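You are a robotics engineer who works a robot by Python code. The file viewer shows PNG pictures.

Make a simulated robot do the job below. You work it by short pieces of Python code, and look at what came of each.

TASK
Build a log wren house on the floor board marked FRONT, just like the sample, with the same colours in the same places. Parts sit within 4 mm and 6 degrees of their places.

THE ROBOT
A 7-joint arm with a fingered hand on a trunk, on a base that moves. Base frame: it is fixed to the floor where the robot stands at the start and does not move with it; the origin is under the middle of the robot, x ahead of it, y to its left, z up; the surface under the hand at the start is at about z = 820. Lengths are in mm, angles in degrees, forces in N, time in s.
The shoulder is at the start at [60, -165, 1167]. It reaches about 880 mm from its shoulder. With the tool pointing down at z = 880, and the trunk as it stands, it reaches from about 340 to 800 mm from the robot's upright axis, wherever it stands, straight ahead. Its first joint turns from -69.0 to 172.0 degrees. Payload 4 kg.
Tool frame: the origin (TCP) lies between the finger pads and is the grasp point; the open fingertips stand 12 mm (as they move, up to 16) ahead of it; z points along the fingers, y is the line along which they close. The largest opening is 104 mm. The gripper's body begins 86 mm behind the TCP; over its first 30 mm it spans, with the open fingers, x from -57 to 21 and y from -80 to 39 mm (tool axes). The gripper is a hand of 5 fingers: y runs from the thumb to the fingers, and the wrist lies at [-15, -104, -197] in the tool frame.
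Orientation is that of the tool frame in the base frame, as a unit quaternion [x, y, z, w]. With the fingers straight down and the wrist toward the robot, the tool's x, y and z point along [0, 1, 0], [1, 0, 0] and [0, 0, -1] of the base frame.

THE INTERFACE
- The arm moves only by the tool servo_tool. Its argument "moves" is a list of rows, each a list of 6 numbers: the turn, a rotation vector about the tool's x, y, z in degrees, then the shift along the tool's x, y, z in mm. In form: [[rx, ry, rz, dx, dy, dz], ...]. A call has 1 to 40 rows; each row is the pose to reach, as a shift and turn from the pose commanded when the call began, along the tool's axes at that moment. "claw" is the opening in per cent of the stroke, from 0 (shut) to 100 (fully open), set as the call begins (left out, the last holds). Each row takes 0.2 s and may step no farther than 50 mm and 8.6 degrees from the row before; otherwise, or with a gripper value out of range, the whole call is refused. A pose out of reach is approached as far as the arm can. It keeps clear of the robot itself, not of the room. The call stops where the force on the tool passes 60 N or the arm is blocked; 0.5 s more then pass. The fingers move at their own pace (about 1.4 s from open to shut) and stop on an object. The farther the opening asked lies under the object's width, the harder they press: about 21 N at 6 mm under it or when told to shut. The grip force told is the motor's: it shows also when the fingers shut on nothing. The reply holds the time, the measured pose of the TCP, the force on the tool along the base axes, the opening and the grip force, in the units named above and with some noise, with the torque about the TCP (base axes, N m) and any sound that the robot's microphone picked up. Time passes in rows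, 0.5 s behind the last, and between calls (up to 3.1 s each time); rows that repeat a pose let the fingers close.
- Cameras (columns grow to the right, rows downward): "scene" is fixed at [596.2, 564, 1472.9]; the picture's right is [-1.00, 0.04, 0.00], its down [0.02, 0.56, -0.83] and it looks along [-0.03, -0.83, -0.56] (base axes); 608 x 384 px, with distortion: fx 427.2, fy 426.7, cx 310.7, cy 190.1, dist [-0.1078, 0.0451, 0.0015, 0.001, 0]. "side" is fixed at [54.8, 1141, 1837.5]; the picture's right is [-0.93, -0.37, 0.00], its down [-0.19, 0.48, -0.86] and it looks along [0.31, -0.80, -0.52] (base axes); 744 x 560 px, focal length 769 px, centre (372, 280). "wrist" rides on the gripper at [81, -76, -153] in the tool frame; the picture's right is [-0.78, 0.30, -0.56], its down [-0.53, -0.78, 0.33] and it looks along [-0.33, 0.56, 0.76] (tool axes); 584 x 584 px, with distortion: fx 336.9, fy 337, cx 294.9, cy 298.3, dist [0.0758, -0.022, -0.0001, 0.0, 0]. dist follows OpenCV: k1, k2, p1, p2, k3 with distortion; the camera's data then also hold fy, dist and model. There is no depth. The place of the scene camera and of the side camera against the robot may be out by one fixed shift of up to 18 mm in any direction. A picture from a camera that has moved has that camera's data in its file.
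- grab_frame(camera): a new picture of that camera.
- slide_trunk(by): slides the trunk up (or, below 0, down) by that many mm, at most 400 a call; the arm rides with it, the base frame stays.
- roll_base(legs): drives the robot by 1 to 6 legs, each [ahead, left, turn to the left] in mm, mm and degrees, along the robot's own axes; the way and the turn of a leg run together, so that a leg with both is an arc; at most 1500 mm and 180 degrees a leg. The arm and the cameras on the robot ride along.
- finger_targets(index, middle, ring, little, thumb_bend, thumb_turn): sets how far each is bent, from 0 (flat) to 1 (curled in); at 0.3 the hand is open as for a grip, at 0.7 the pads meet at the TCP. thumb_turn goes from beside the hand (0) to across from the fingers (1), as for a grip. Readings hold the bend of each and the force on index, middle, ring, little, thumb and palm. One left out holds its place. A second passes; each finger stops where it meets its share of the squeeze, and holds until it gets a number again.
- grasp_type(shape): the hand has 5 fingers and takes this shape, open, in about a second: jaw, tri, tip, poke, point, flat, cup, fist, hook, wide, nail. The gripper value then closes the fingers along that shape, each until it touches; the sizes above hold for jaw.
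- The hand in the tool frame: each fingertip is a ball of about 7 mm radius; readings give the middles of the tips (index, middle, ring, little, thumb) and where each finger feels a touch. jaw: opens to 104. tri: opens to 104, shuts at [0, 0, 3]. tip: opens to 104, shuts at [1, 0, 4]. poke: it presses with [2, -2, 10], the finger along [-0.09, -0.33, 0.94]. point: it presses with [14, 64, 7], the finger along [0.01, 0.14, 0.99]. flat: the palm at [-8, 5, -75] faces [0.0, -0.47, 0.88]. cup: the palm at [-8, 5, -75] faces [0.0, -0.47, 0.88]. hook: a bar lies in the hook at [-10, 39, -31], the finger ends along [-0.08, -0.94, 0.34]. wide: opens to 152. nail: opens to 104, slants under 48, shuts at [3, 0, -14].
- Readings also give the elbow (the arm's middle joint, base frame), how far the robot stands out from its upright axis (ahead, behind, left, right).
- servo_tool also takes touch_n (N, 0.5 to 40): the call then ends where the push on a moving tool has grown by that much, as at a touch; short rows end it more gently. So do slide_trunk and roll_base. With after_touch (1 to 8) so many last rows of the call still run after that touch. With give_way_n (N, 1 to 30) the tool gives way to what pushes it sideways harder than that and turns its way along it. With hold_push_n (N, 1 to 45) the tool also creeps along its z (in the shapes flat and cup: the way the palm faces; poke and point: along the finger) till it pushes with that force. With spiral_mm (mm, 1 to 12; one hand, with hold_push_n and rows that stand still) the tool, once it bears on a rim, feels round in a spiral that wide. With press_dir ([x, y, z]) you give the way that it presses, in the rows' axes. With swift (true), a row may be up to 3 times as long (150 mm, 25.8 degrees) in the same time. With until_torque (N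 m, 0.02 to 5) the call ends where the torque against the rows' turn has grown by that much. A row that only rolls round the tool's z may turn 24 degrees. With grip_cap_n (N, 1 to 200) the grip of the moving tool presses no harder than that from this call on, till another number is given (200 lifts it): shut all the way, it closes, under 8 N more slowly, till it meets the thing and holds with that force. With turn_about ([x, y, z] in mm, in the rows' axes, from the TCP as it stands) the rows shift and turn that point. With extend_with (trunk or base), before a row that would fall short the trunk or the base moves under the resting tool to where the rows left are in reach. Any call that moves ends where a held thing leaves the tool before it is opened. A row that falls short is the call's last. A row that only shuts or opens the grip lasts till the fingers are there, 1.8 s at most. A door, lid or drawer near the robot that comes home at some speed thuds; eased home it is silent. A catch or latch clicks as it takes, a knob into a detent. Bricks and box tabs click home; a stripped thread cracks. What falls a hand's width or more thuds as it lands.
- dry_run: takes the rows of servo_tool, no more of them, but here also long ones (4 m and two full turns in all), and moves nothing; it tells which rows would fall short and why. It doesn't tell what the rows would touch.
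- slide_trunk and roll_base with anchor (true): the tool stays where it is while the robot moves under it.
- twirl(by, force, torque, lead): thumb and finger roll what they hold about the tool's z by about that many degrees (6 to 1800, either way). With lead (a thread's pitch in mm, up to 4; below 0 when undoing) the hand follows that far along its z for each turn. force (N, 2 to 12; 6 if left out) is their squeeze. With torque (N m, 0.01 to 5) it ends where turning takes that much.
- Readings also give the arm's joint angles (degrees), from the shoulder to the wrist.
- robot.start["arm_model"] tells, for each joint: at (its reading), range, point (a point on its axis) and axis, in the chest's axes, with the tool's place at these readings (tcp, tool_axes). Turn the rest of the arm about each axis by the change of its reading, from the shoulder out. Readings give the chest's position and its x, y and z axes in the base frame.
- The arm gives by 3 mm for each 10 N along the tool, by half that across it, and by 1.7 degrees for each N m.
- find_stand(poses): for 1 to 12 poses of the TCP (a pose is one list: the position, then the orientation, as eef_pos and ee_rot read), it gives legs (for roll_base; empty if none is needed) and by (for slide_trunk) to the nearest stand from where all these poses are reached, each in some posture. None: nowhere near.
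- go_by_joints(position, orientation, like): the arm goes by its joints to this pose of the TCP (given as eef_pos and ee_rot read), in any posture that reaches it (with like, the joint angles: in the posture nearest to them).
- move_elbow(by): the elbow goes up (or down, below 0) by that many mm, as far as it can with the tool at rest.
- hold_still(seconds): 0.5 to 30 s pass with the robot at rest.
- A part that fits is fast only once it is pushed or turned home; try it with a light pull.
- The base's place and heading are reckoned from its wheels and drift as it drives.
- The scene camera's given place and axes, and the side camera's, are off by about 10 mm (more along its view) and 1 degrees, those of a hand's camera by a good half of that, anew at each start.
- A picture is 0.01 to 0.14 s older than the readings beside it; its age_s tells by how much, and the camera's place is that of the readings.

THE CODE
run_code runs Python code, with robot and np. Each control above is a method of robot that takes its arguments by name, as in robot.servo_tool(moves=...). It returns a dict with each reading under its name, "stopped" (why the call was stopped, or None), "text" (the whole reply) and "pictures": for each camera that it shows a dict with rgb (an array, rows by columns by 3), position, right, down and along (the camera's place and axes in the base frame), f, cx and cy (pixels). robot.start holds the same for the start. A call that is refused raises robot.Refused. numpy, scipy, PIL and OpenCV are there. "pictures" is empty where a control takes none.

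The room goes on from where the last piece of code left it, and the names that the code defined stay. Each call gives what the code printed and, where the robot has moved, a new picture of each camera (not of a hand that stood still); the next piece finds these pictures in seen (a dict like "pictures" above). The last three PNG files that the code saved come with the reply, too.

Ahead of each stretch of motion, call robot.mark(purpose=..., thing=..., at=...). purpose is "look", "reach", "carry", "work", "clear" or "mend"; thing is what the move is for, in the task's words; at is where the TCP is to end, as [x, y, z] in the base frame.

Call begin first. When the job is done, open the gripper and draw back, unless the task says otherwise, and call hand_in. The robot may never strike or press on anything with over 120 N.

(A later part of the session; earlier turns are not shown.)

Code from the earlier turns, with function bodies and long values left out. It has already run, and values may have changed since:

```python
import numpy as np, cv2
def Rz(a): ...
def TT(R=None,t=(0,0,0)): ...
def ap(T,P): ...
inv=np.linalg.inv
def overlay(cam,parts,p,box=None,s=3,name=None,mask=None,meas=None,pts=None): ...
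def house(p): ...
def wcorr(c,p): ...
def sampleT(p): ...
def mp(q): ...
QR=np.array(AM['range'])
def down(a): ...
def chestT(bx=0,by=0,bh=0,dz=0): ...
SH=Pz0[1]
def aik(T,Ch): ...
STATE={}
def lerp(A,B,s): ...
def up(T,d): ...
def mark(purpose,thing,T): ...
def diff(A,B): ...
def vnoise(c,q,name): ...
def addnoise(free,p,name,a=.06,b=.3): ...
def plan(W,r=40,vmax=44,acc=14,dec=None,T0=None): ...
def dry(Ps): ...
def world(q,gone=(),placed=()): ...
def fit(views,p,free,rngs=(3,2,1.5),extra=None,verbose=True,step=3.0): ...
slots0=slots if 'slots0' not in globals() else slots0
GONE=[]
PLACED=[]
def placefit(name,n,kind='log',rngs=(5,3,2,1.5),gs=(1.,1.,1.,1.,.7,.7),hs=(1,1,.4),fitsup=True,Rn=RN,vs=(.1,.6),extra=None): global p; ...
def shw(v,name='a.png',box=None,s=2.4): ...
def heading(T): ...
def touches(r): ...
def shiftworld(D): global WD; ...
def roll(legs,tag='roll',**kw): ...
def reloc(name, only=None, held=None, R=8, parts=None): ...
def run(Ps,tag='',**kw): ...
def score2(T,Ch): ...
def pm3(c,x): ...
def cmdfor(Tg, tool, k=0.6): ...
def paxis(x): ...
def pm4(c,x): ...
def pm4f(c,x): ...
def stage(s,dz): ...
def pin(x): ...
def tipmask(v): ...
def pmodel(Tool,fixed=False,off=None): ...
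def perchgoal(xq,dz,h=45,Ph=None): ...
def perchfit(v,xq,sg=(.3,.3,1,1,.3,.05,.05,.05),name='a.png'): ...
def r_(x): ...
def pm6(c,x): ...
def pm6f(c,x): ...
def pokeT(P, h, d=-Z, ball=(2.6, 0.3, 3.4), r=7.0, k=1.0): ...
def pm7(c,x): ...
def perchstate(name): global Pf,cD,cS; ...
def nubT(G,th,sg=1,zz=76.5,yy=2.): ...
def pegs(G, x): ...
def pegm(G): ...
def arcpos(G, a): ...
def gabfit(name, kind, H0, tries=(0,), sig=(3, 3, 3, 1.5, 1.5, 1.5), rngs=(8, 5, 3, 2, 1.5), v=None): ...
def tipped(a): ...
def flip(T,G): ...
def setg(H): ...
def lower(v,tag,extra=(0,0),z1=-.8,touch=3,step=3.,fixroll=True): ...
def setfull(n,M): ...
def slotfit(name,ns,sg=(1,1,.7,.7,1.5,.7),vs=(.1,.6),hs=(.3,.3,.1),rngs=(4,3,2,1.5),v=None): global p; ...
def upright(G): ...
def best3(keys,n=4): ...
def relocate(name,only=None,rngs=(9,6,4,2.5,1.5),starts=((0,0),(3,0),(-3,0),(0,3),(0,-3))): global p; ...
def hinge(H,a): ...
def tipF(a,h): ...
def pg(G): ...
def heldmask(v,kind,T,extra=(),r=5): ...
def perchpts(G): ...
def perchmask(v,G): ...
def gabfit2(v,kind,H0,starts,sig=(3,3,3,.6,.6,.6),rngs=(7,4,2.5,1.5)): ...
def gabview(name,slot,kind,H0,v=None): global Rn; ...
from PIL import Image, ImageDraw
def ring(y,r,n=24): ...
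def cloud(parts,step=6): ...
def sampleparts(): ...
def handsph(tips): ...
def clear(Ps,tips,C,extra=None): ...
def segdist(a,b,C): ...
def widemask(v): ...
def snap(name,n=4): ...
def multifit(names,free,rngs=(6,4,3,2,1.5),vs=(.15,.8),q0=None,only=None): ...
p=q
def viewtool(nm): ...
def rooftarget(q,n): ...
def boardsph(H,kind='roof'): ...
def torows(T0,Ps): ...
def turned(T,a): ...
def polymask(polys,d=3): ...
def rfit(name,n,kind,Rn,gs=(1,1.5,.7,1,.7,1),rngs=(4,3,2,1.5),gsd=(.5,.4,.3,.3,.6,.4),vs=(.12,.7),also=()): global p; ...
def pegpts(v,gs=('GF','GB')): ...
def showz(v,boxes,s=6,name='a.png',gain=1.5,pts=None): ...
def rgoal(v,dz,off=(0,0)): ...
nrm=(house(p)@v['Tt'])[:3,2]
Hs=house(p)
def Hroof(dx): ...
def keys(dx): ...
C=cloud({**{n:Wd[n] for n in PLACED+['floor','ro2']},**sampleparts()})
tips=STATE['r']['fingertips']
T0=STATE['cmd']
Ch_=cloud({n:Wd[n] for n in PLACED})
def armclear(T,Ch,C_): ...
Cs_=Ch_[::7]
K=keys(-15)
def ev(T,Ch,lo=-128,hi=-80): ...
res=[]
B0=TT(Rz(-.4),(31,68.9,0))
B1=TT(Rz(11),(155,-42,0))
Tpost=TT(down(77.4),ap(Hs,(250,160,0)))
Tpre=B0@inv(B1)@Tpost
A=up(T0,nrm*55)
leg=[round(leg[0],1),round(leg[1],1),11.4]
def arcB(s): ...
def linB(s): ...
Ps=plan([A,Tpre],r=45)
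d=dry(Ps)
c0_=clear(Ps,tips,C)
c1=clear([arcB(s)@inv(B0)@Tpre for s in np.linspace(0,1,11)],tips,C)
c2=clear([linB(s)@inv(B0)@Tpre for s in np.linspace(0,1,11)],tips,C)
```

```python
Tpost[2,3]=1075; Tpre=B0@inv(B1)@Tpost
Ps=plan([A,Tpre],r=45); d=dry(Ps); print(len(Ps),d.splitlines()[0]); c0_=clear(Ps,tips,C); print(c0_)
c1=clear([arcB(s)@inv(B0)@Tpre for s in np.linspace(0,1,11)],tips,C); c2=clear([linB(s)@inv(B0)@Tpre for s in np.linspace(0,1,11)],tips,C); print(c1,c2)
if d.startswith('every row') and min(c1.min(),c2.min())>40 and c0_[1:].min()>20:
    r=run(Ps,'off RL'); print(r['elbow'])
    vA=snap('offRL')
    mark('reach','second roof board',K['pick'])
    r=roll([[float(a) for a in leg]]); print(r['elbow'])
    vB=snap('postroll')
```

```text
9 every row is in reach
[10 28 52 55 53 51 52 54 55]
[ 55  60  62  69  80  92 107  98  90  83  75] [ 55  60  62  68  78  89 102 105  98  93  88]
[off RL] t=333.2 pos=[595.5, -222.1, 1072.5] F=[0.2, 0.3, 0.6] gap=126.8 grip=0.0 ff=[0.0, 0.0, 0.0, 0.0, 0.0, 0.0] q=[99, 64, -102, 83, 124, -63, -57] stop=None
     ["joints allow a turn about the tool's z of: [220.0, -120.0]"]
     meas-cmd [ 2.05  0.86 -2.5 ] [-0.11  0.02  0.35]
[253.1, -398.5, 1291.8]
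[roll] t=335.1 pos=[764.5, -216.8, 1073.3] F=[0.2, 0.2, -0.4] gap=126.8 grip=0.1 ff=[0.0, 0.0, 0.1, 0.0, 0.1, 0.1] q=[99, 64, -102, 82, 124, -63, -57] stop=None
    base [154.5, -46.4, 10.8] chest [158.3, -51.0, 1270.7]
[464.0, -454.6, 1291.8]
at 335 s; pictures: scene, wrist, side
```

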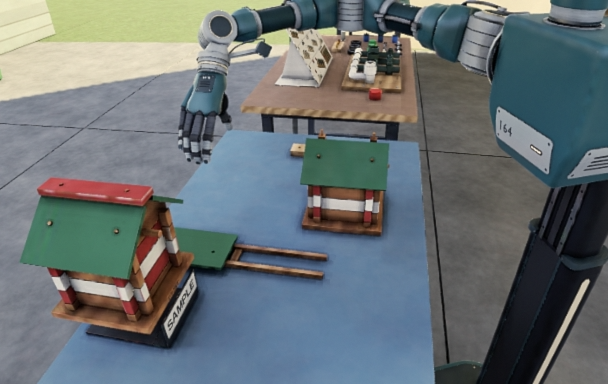

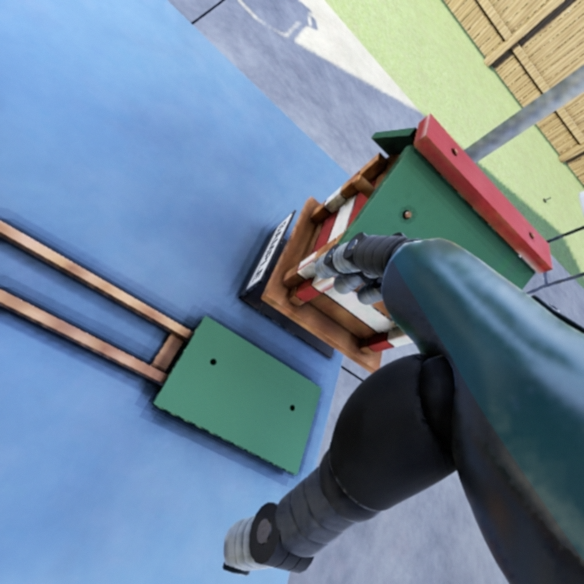

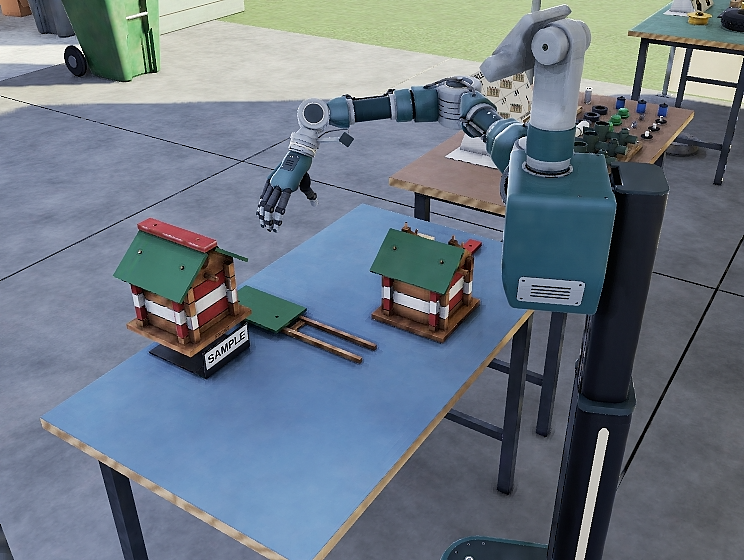

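```python
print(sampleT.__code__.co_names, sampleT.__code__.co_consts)
def allparts(q):
    d=world(q,GONE,PLACED); d.pop('table',None); Ts=sampleT(q)
    for n,(k,T) in slots0(q).items(): d['s'+n]=(k,Ts@T)
    return d
q=dict(p); fr={}; addnoise(fr,q,'offRL',.1,.6)
for k in('sx','sy','sz'): fr[k]=(None,4)
fr['sa']=(None,1); fr.update(ro2x=(None,.7),ro2y=(None,.7),ro2a=(None,.3))
cA=wcorr(vA['c'],q)
q,sd=fit([dict(cam=lambda q:vnoise(cA,q,'offRL'),parts=allparts,mask=vA['mask'])],q,fr,rngs=(5,4,3,2,1.5),verbose=False,step=2.5)
print(sd['med'],sd['inl'],sd['n'],{k:(round(q[k],2),round(q[k]-p.get(k,0),2)) for k in fr})
overlay(vnoise(cA,q,'offRL'),allparts(q),q,None,2,'a.png',mask=vA['mask']); qA=q
```

```text
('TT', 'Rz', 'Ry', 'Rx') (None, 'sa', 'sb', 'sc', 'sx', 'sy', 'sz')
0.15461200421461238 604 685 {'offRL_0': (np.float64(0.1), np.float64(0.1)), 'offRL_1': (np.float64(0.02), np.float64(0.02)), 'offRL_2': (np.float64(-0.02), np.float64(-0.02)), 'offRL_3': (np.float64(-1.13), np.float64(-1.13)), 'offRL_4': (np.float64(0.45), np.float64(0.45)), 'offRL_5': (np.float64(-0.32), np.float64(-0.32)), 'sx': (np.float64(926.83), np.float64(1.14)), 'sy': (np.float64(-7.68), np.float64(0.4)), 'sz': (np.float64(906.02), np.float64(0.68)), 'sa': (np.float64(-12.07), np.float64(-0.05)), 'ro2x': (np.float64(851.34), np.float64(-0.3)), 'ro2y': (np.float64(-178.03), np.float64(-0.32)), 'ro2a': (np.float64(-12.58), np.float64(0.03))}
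at 335 s; pictures: a.png
```

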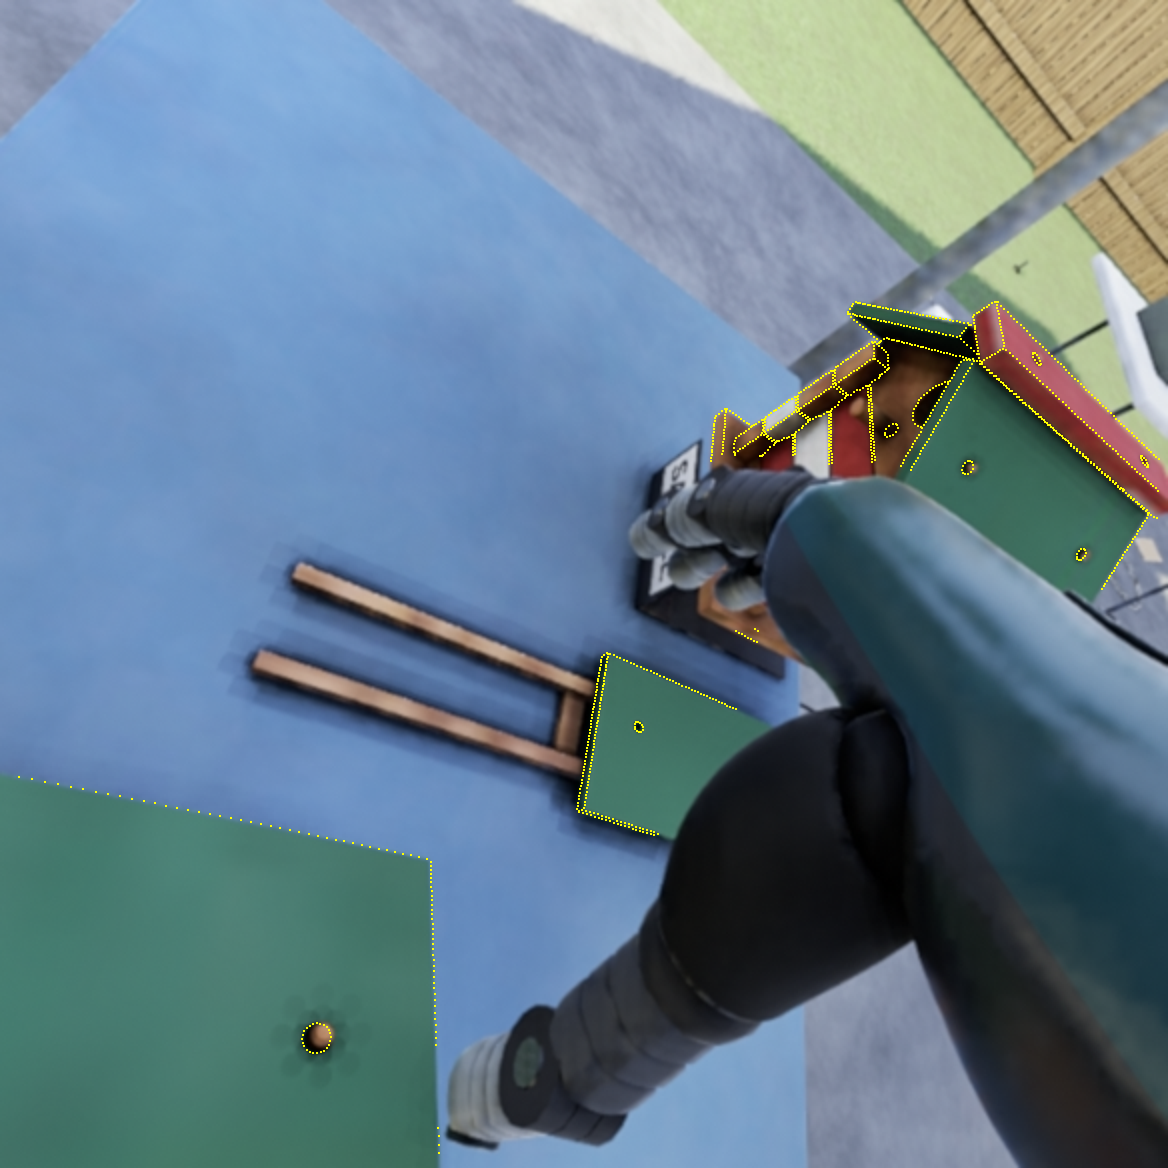

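```python
p=qA; camA=vnoise(cA,p,'offRL'); GA=allparts(p)['sGF'][1]
D=reloc('postroll',parts=allparts(p)); shiftworld(D)
q=dict(p); fr={}; addnoise(fr,q,'postroll',.1,.6); cB=wcorr(vB['c'],q)
q,sd=fit([dict(cam=lambda q:vnoise(cB,q,'postroll'),parts=allparts,mask=vB['mask'])],q,fr,rngs=(3,2,1.5),verbose=False,step=2.5); print(sd['med'],sd['inl'],sd['n'],[round(q[k],2) for k in fr]); p=q
camB=vnoise(cB,p,'postroll'); GB_=allparts(p)['sGF'][1]
overlay(camB,allparts(p),p,(130,100,584,500),3,'b.png',mask=vB['mask'])
def pz(c,G,Ls=(30,34),half=22,s=20):
    u=c.proj(ap(G,(0,25,p['ph']))); x0,y0=int(u[0]-half),int(u[1]-half); im=np.asarray(c.img,np.float32)[y0:y0+2*half,x0:x0+2*half]
    cr=cv2.resize(im,None,fx=s,fy=s,interpolation=cv2.INTER_CUBIC); cr=(np.clip(cr/255*1.5,0,1)**.75*255).astype(np.uint8); I=Image.fromarray(cr); d=ImageDraw.Draw(I)
    for y,col in zip((0,)+tuple(Ls),('yellow','cyan','magenta')):
        for a in np.linspace(0,2*np.pi,20,endpoint=False):
            w=(c.proj(ap(G,(5.7*np.cos(a),7.9+y,p['ph']+5.7*np.sin(a))))-[x0,y0]+.5)*s; d.ellipse([w[0]-2,w[1]-2,w[0]+2,w[1]+2],fill=col)
    return I
Is=[pz(camA,GA),pz(camB,GB_)]; O=Image.new('RGB',(Is[0].width*2,Is[0].height)); O.paste(Is[0],(0,0)); O.paste(Is[1],(Is[0].width,0)); O.save('a.png')
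print(p['hx'],p['hy'],p['ha'],p['ro2x'],p['ro2y'],p['ro2a'])
```

```text
drift [ 2.09 -0.21  0.14] inl 525 / 660
0.22953406697026996 799 964 [np.float64(0.03), np.float64(-0.01), np.float64(0.03), np.float64(0.49), np.float64(0.43), np.float64(-0.65)]
489.3313295897808 -324.29543656331896 -11.457100611339584 853.3386407956266 -178.03297919407325 -12.440576322019174
at 335 s; pictures: b.png, a.png
```

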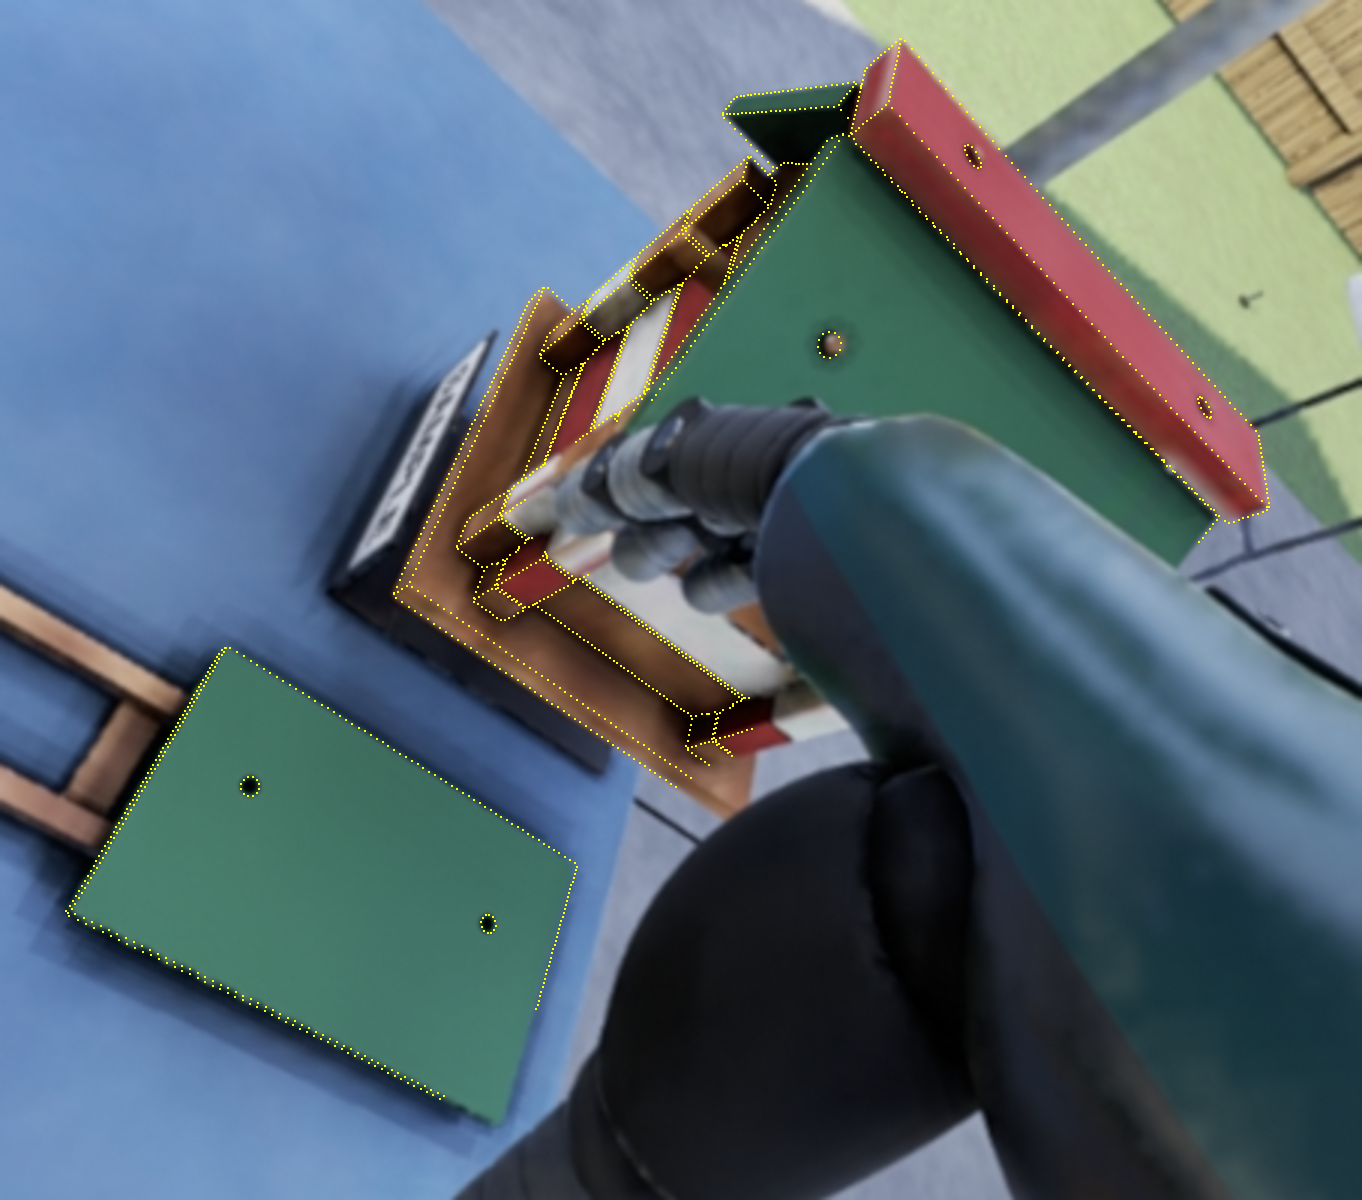

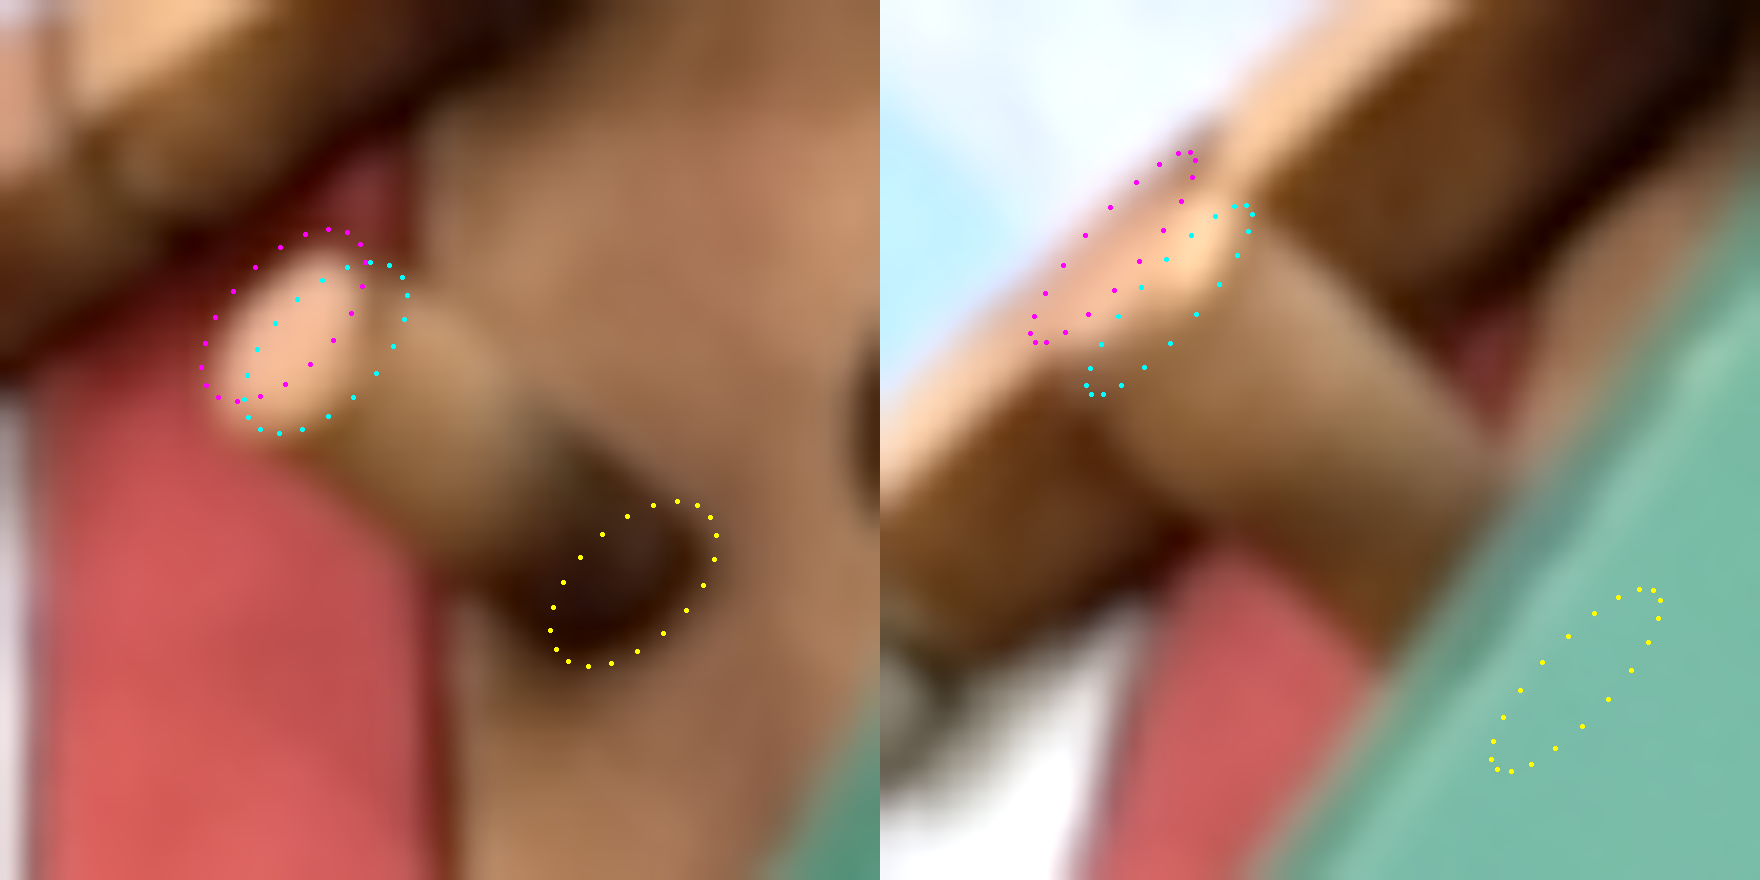

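```python
Wd=world(p,GONE,PLACED); Hs=house(p); C=cloud({**{n:Wd[n] for n in PLACED+['floor']},**sampleparts()}); Ch_=cloud({n:Wd[n] for n in PLACED})
Tg=Wd['ro2'][1]@TT(down(90),(-10,0,4.5)); ey=Wd['ro2'][1][:3,1]; ex=Wd['ro2'][1][:3,0]
Th=up(Tg,-ey*10+[0,0,36]); M1=up(Tg,-ey*38-ex*15+[0,0,130])
Ps=plan([M1,Th],r=70,acc=12,dec=9); d=dry(Ps); tips=STATE['r']['fingertips']; print(len(Ps),d.splitlines()[0]); c0_=clear(Ps,tips,C); print(c0_)
if d.startswith('every row') and c0_.min()>14:
    r=run(Ps,'hover ro2',claw=125/152*100); el=np.array(r['elbow']); wr=ap(STATE['T'],(-15,-104,-197)); sh=ap(TT(np.array(r['chest axes']).T,r['chest position']),SH)
    print(el,segdist(sh,el,Ch_),segdist(el,wr,Ch_),r['fingertips'])
    v=snap('hro2'); q=dict(p); fr={}; addnoise(fr,q,'hro2',.1,.6); c_=wcorr(v['c'],q); fr.update(ro2x=(None,2),ro2y=(None,2),ro2a=(None,.7))
    q,sd=fit([dict(cam=lambda q:vnoise(c_,q,'hro2'),parts=allparts,mask=v['mask'])],q,fr,rngs=(6,4,3,2,1.5),verbose=False,step=2.5); print(sd['med'],sd['inl'],sd['n'],[round(q[k]-p.get(k,0),2) for k in fr]); p=q
    v=viewtool('hro2'); overlay(v['cam'],allparts(p),p,None,2,'a.png',mask=v['mask'])
```

```text
10 every row is in reach
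[73 63 51 46 44 46 28 22 20 20]
[hover ro2] t=338.0 pos=[842.1, -184.0, 869.8] F=[1.3, 0.0, 0.2] gap=122.7 grip=0.2 ff=[0.1, 0.1, 0.0, 0.0, 0.1, 0.0] q=[72, 40, -96, 44, 133, -56, -81] stop=None
     ["joints allow a turn about the tool's z of: [40.0, -20.0]"]
     meas-cmd [ 0.68  1.64 -4.11] [-0.11  0.01  0.15]
[ 538.  -345.3 1188.1] 144.29191357408945 129.9580895735638 [[6.1, 69.4, -3.3], [-11.0, 70.0, -1.9], [-27.0, 70.1, -6.0], [-41.6, 64.2, -23.8], [0.0, -70.5, -3.9]]
0.3057318259543724 817 1108 [np.float64(0.1), np.float64(-0.07), np.float64(0.07), np.float64(-0.37), np.float64(-0.65), np.float64(1.14), np.float64(-0.19), np.float64(-0.42), np.float64(-0.04)]
at 338 s; pictures: scene, wrist, side, a.png
```

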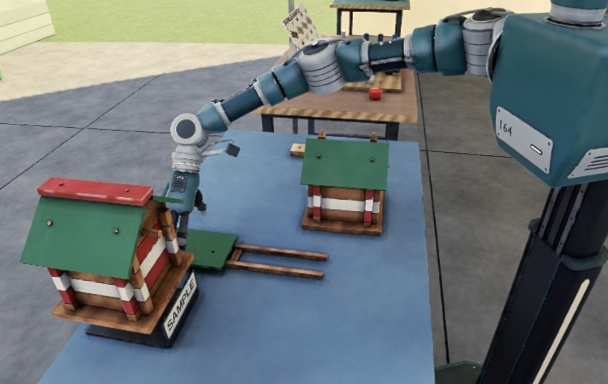

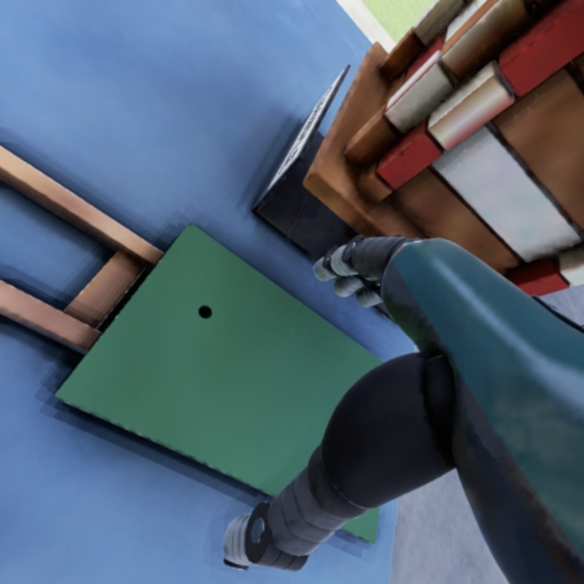

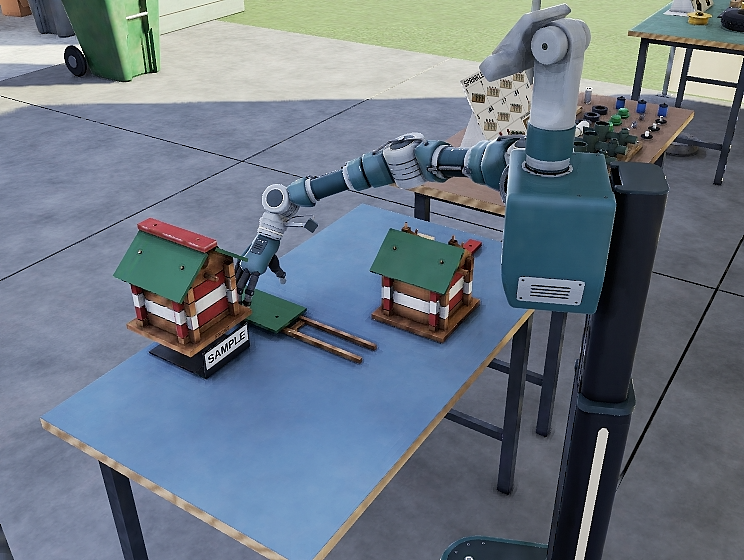

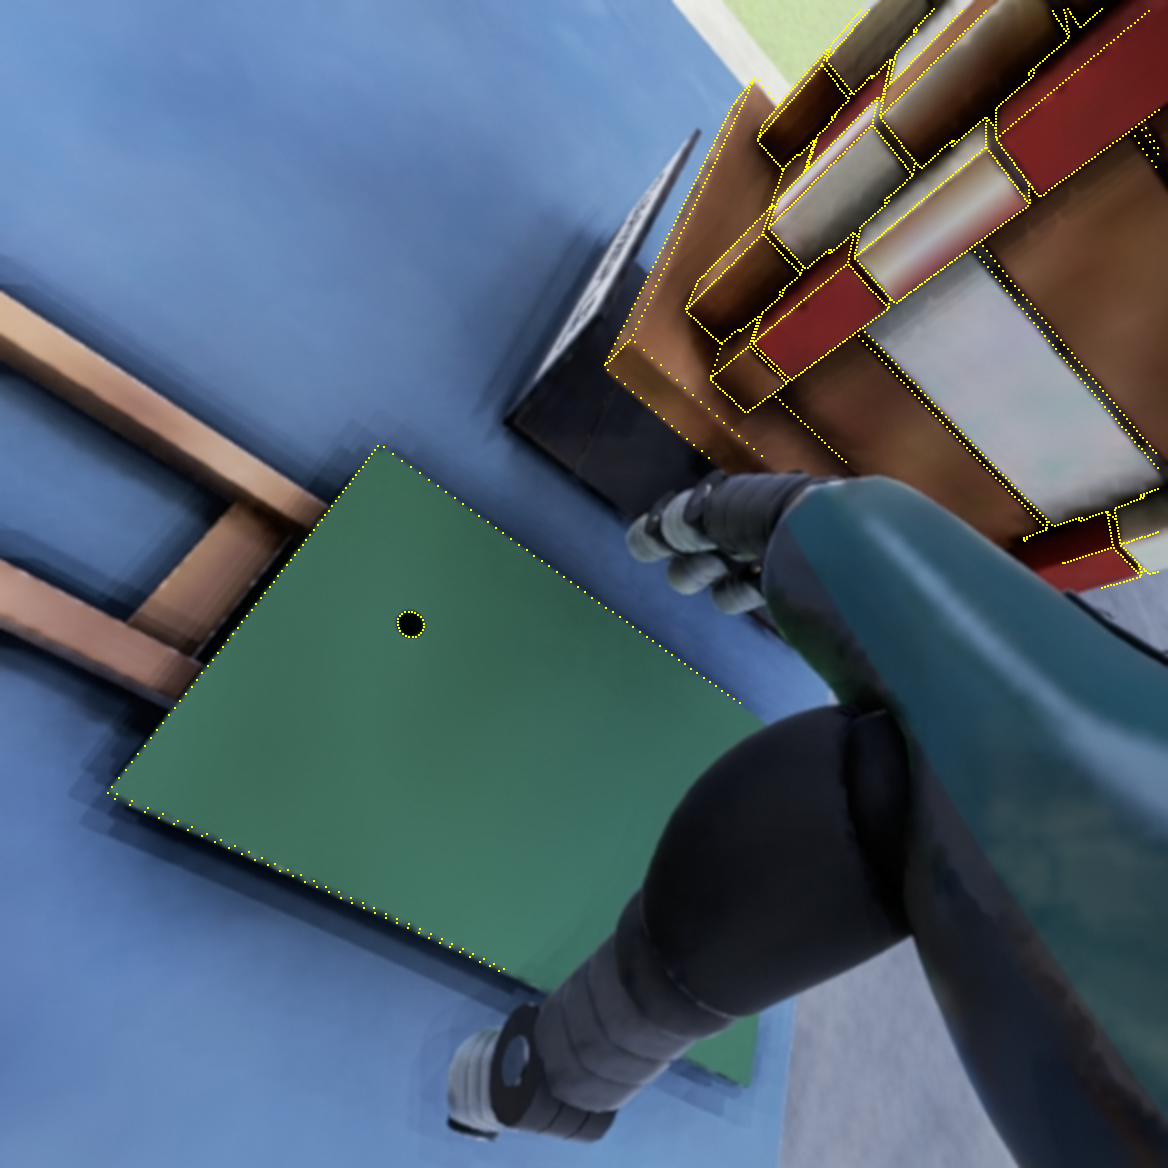

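```python
Tb=v['parts']['ro2'][1]; Tg=Tb@TT(down(90),(-10,-.5,4.3)); G=STATE['cmd']@inv(v['tool'])@Tg; print(diff(Tg,v['tool']))
Ps=[up(G,-ey*4+[0,0,26]),up(G,-ey*.5+[0,0,17]),up(G,8),up(G,2),G]; print(clear([Tg],STATE['r']['fingertips'],C))
r=run(Ps,'down ro2',touch_n=4)
v=snap('dro2'); q=dict(p); fr={}; addnoise(fr,q,'dro2',.1,.6); c_=wcorr(v['c'],q); fr.update(ro2x=(None,1),ro2y=(None,1),ro2a=(None,.3))
q,sd=fit([dict(cam=lambda q:vnoise(c_,q,'dro2'),parts=allparts,mask=v['mask'])],q,fr,rngs=(6,4,3,2,1.5),verbose=False,step=2.5); print(sd['med'],sd['inl'],sd['n'],[round(q[k]-p.get(k,0),2) for k in fr]); p=q
v=viewtool('dro2'); Tb=v['parts']['ro2'][1]; Tg=Tb@TT(down(90),(-10,0,4.3)); e=diff(Tg,v['tool']); print(e)
if not r['stopped'] and np.abs(e[0]).max()<3.5:
    G=STATE['cmd']@inv(v['tool'])@Tg
    r=run([G,G,G,G],'close ro2',claw=0,grip_cap_n=11); print(r['fingertips'],r['finger_gap'],r['bend'],touches(r))
```

```text
(array([  0.31,   7.04, -32.98]), array([ 0.11, -0.11, -0.21]))
[17]
[down ro2] t=340.0 pos=[843.7, -177.2, 837.3] F=[0.7, 0.5, 0.4] gap=122.7 grip=0.1 ff=[0.0, 0.0, 0.0, 0.1, 0.1, 0.0] q=[70, 36, -98, 38, 137, -55, -86] stop=None
     ["joints allow a turn about the tool's z of: [40.0, -10.0]"]
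     meas-cmd [ 1.89  1.34 -3.65] [-0.23  0.12  0.36]
0.49733369444321013 504 795 [np.float64(-0.02), np.float64(-0.07), np.float64(0.02), np.float64(-0.24), np.float64(0.43), np.float64(-0.42), np.float64(-0.36), np.float64(-0.25), np.float64(-0.08)]
(array([-0.52,  0.57,  0.91]), array([ 0.23, -0.19, -0.13]))
[close ro2] t=341.3 pos=[841.4, -177.3, 840.2] F=[-0.6, -0.9, 2.6] gap=104.4 grip=11.2 ff=[6.1, 2.7, 2.4, 0.0, 12.1, 0.0] q=[70, 37, -98, 39, 137, -54, -86] stop=None
     ['mean force: [-0.29, 0.05, 2.0]', 'touch: [[5.9, 54.9, -0.3], [-10.2, 54.8, 2.8], [-28.5, 55.6, 0.3], -, [0.0, -57.1, -0.5]]', "joints allow a turn about the tool's z of: [40.0, -10.0]"]
     meas-cmd [ 0.11  0.67 -1.66] [-0.17 -0.18  0.37]
[[6.3, 60.0, 1.8], [-10.5, 60.0, 4.1], [-27.8, 59.7, 0.1], [-43.3, 50.9, -16.2], [-0.1, -63.3, 0.6]] 104.4 [0.29, 0.29, 0.3, 0.36, 0.26, 0.97] [[5.9, 54.9, -0.3], [-10.2, 54.8, 2.8], [-28.5, 55.6, 0.3], None, [0.0, -57.1, -0.5]]
at 341 s; pictures: scene, wrist, side
```

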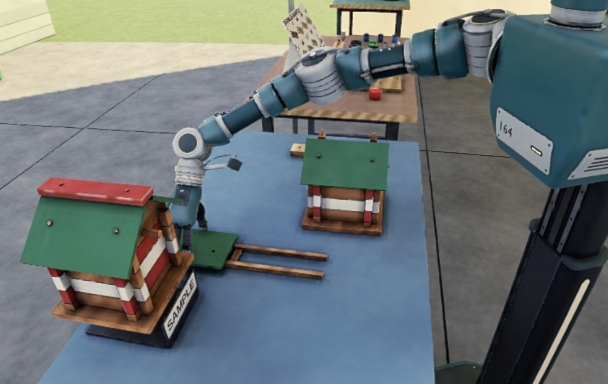

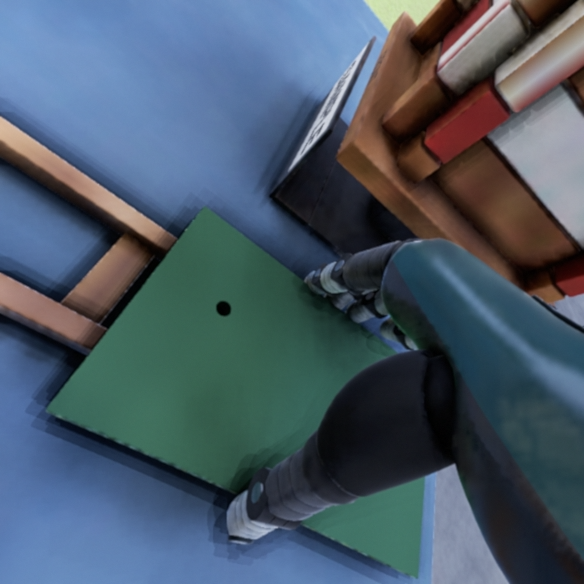

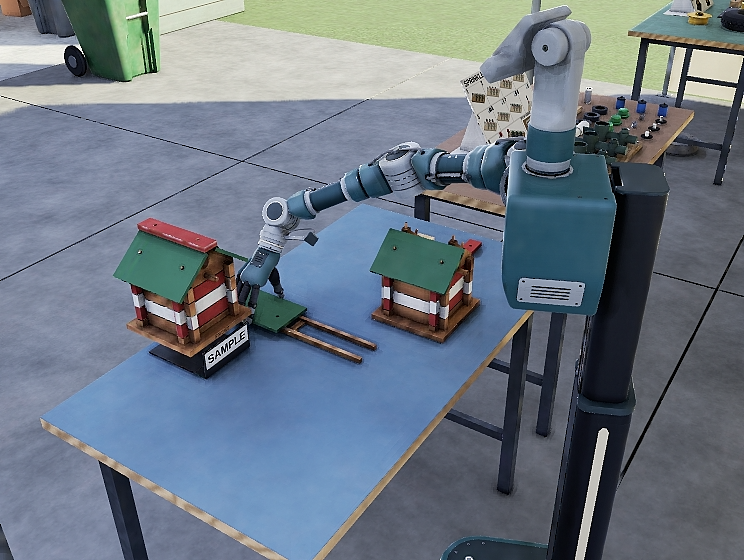

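```python
v=snap('gro2'); q=dict(p); fr={}; addnoise(fr,q,'gro2',.1,.6); c_=wcorr(v['c'],q); fr.update(ro2x=(None,1),ro2y=(None,1),ro2a=(None,.5))
q,sd=fit([dict(cam=lambda q:vnoise(c_,q,'gro2'),parts=allparts,mask=v['mask'])],q,fr,rngs=(6,4,3,2,1.5),verbose=False,step=2.5); print(sd['med'],sd['inl'],sd['n'],[round(q[k]-p.get(k,0),2) for k in fr]); p=q
v=viewtool('gro2'); H=inv(v['tool'])@v['parts']['ro2'][1]; print(H.round(3)); overlay(v['cam'],allparts(p),p,None,1.5,'a.png',mask=v['mask'])
Hs=house(p); Tt,sp=rooftarget(p,'RR'); Tw=Hs@Tt; Tf=Tw@inv(H); nrm=Tw[:3,2]; T0=STATE['cmd']; ex,ey=Hs[:3,0],Hs[:3,1]; print(sp)
A=up(T0,-ey*4+[0,0,34]); M1=TT(lerp(T0,Tf,.3)[:3,:3],ap(Hs,(262,90,160))); M2=up(Tf,nrm*95+ex*150); Ap=up(Tf,nrm*80); Th=up(Tf,nrm*30)
Ps=plan([A,M1,M2,Ap,Th],r=[20,70,70,40],vmax=40,acc=10,dec=8); print(len(Ps)); print(dry(Ps)); print(clear(Ps,STATE['r']['fingertips'],C,boardsph(H)))
r=STATE['r']; Ch=TT(np.array(r['chest axes']).T,r['chest position']); Cs_=Ch_[::7]
print([ev(T,Ch,-140,-85) for T in Ps[::2]+Ps[-1:]])
```

```text
0.3241558706165456 655 940 [np.float64(0.04), np.float64(-0.08), np.float64(-0.01), np.float64(0.78), np.float64(0.75), np.float64(0.4), np.float64(-0.01), np.float64(-1.74), np.float64(-0.08)]
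[[ -1.    -0.01  -0.01 -10.61]
 [ -0.01   1.     0.01  -0.8 ]
 [  0.01   0.01  -1.     7.31]
 [  0.     0.     0.     1.  ]]
119.76969435015019
21
every row is in reach
fingertips at the last pose, as now bent (base frame): [[468.0, -348.0, 1047.0], [485.0, -350.0, 1045.0], [501.0, -356.0, 1049.0], [512.0, -375.0, 1056.0], [456.0, -446.0, 972.0]]
[25 24 35 58 88 94 84 69 51 33 23 38 48 68 74 69 67 51 32 20 16]
[(28, 110), (37, 130), (33, 163), (23, 202), (16, 231), (3, 261), (-50, 0), (15, 202), (16, 220), (18, 208), (18, 197), (18, 197)]
at 341 s; pictures: scene, wrist, side, a.png
```

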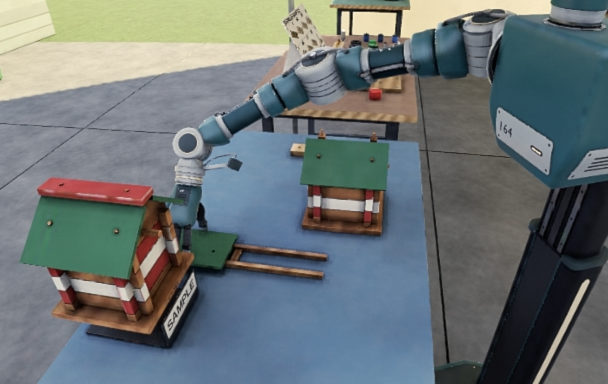

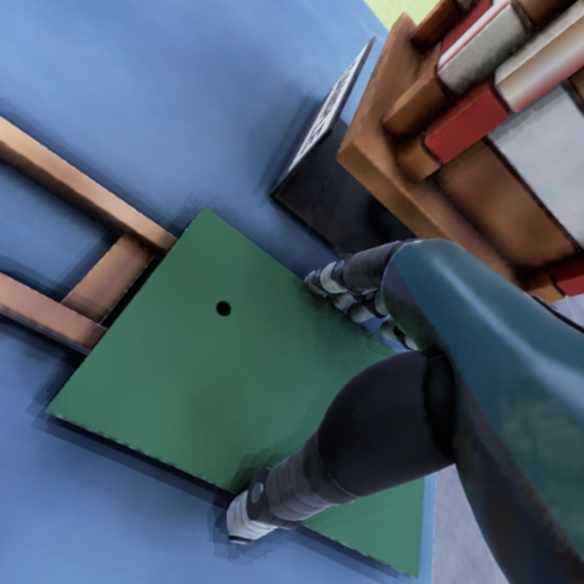

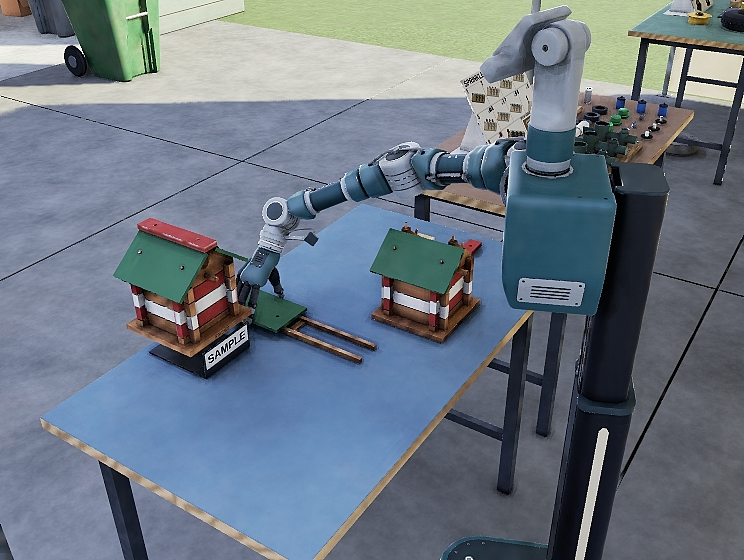

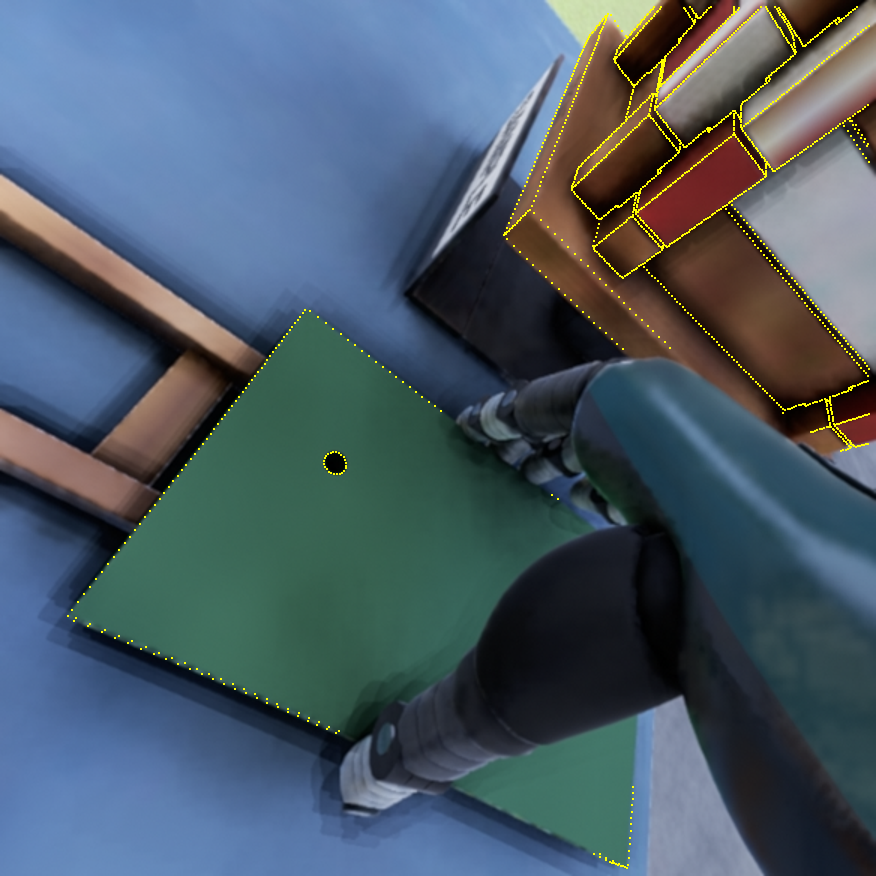

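```python
M1=TT(lerp(T0,Tf,.12)[:3,:3],ap(Hs,(255,95,190))); M2=TT(lerp(T0,Tf,.5)[:3,:3],ap(Hs,(105,-70,275))); Ap=up(Tf,nrm*85)
Ps=plan([A,M1,M2,Ap,Th],r=[20,70,70,40],vmax=36,acc=9,dec=8); d=dry(Ps); print(len(Ps),d.splitlines()[0]); c0_=clear(Ps,STATE['r']['fingertips'],C,boardsph(H)); print(c0_)
e_=[ev(T,Ch,-140,-85) for T in Ps]; print(e_)
if d.startswith('every row') and c0_[3:-3].min()>28 and min(a[0] for a in e_)>=10:
    GONE.append('ro2'); mark('carry','second roof board',Tf); r=run(Ps,'carry ro2'); print(touches(r),r['elbow'])
    v=snap('hRR'); Rn=setg(H)
    v=placefit('hRR','RR','roof',Rn=Rn,fitsup=False,rngs=(6,4,3,2,1.5),gs=(2,3,1,1.5,1,1.5),hs=(1.5,1.5,.3)); shw(v,'a.png',None,2)
```

```text
22 every row is in reach
[25 24 32 50 74 90 89 75 57 39 28 35 35 50 62 68 66 69 52 33 20 16]
[(28, 110), (31, 118), (36, 130), (40, 145), (39, 163), (38, 183), (36, 203), (33, 222), (30, 239), (26, 253), (28, 262), (-50, 0), (24, 268), (27, 240), (27, 217), (23, 199), (20, 219), (19, 234), (18, 219), (18, 208), (18, 200), (18, 197)]
at 341 s; pictures: scene, wrist, side
```

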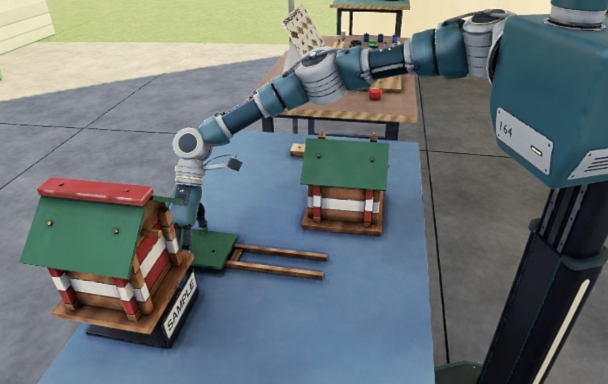

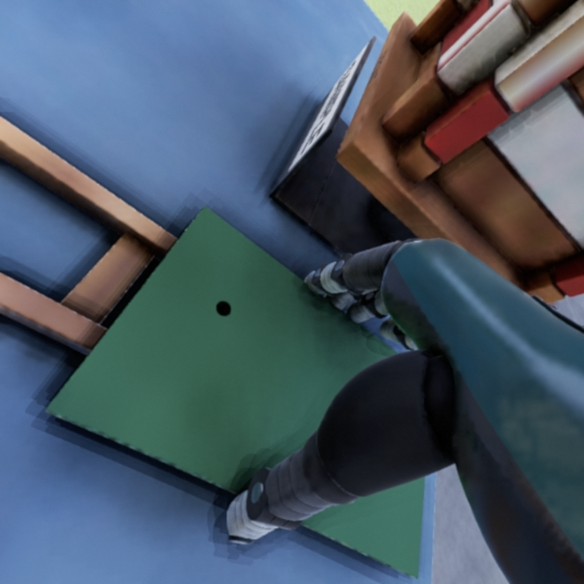

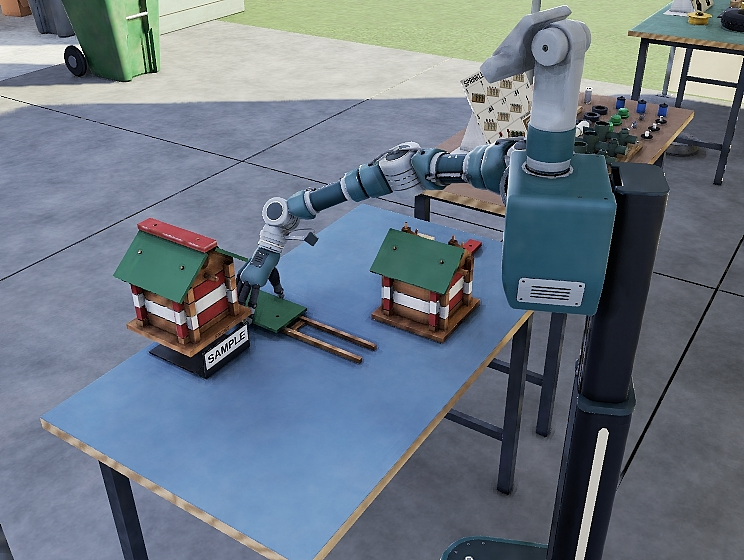

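```python
M1=TT(lerp(T0,Tf,.12)[:3,:3],ap(Hs,(258,92,203))); M2=TT(lerp(T0,Tf,.5)[:3,:3],ap(Hs,(108,-70,282)))
Ps=plan([A,M1,M2,Ap,Th],r=[20,70,70,40],vmax=36,acc=9,dec=8); d=dry(Ps); print(len(Ps),d.splitlines()[0]); c0_=clear(Ps,STATE['r']['fingertips'],C,boardsph(H)); print(c0_)
print([round(score2(T,Ch)[0]) for T in Ps])
if d.startswith('every row') and c0_[3:-3].min()>28:
    GONE.append('ro2'); mark('carry','second roof board',Tf); r=run(Ps,'carry ro2'); print(touches(r),r['elbow'])
    v=snap('hRR'); Rn=setg(H)
    v=placefit('hRR','RR','roof',Rn=Rn,fitsup=False,rngs=(6,4,3,2,1.5),gs=(2,3,1,1.5,1,1.5),hs=(1.5,1.5,.3)); shw(v,'a.png',None,2)
```

```text
22 every row is in reach
[25 24 32 50 75 89 93 80 64 47 38 43 44 57 68 72 68 70 53 33 20 16]
[28, 31, 36, 43, 50, 48, 47, 44, 41, 40, 38, 34, 24, 28, 27, 23, 20, 19, 17, 18, 18, 18]
[carry ro2] t=343.2 pos=[804.0, -228.2, 952.9] F=[-0.8, 0.1, -1.1] gap=82.8 grip=0.0 ff=[0.0, 0.0, 0.1, 0.1, 0.0, 0.0] q=[80, 57, -97, 66, 130, -57, -74] stop=stopped in row 8: the held thing left the tool; the commanded pose is now the measured one
     ["joints allow a turn about the tool's z of: [40.0, -60.0]", 'heard: thud', 'stopped in row 8: the held thing left the tool; the commanded pose is now the measured one']
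[None, None, None, None, None] [493.5, -427.7, 1236.1]
 fit hRR: med 0.53 n 39 house-inl 0.00; g [  0.49  -0.32  -0.43 -11.03  -0.99   7.65] house [ 489.33 -324.3   -11.46] view [ 0. -0.  0.  0.  0.  0.]
   part - target (house frame): pos [299.57 207.31 -38.98] rot [-36.63  -0.29  -1.04]
at 345 s; pictures: scene, wrist, side, a.png
```

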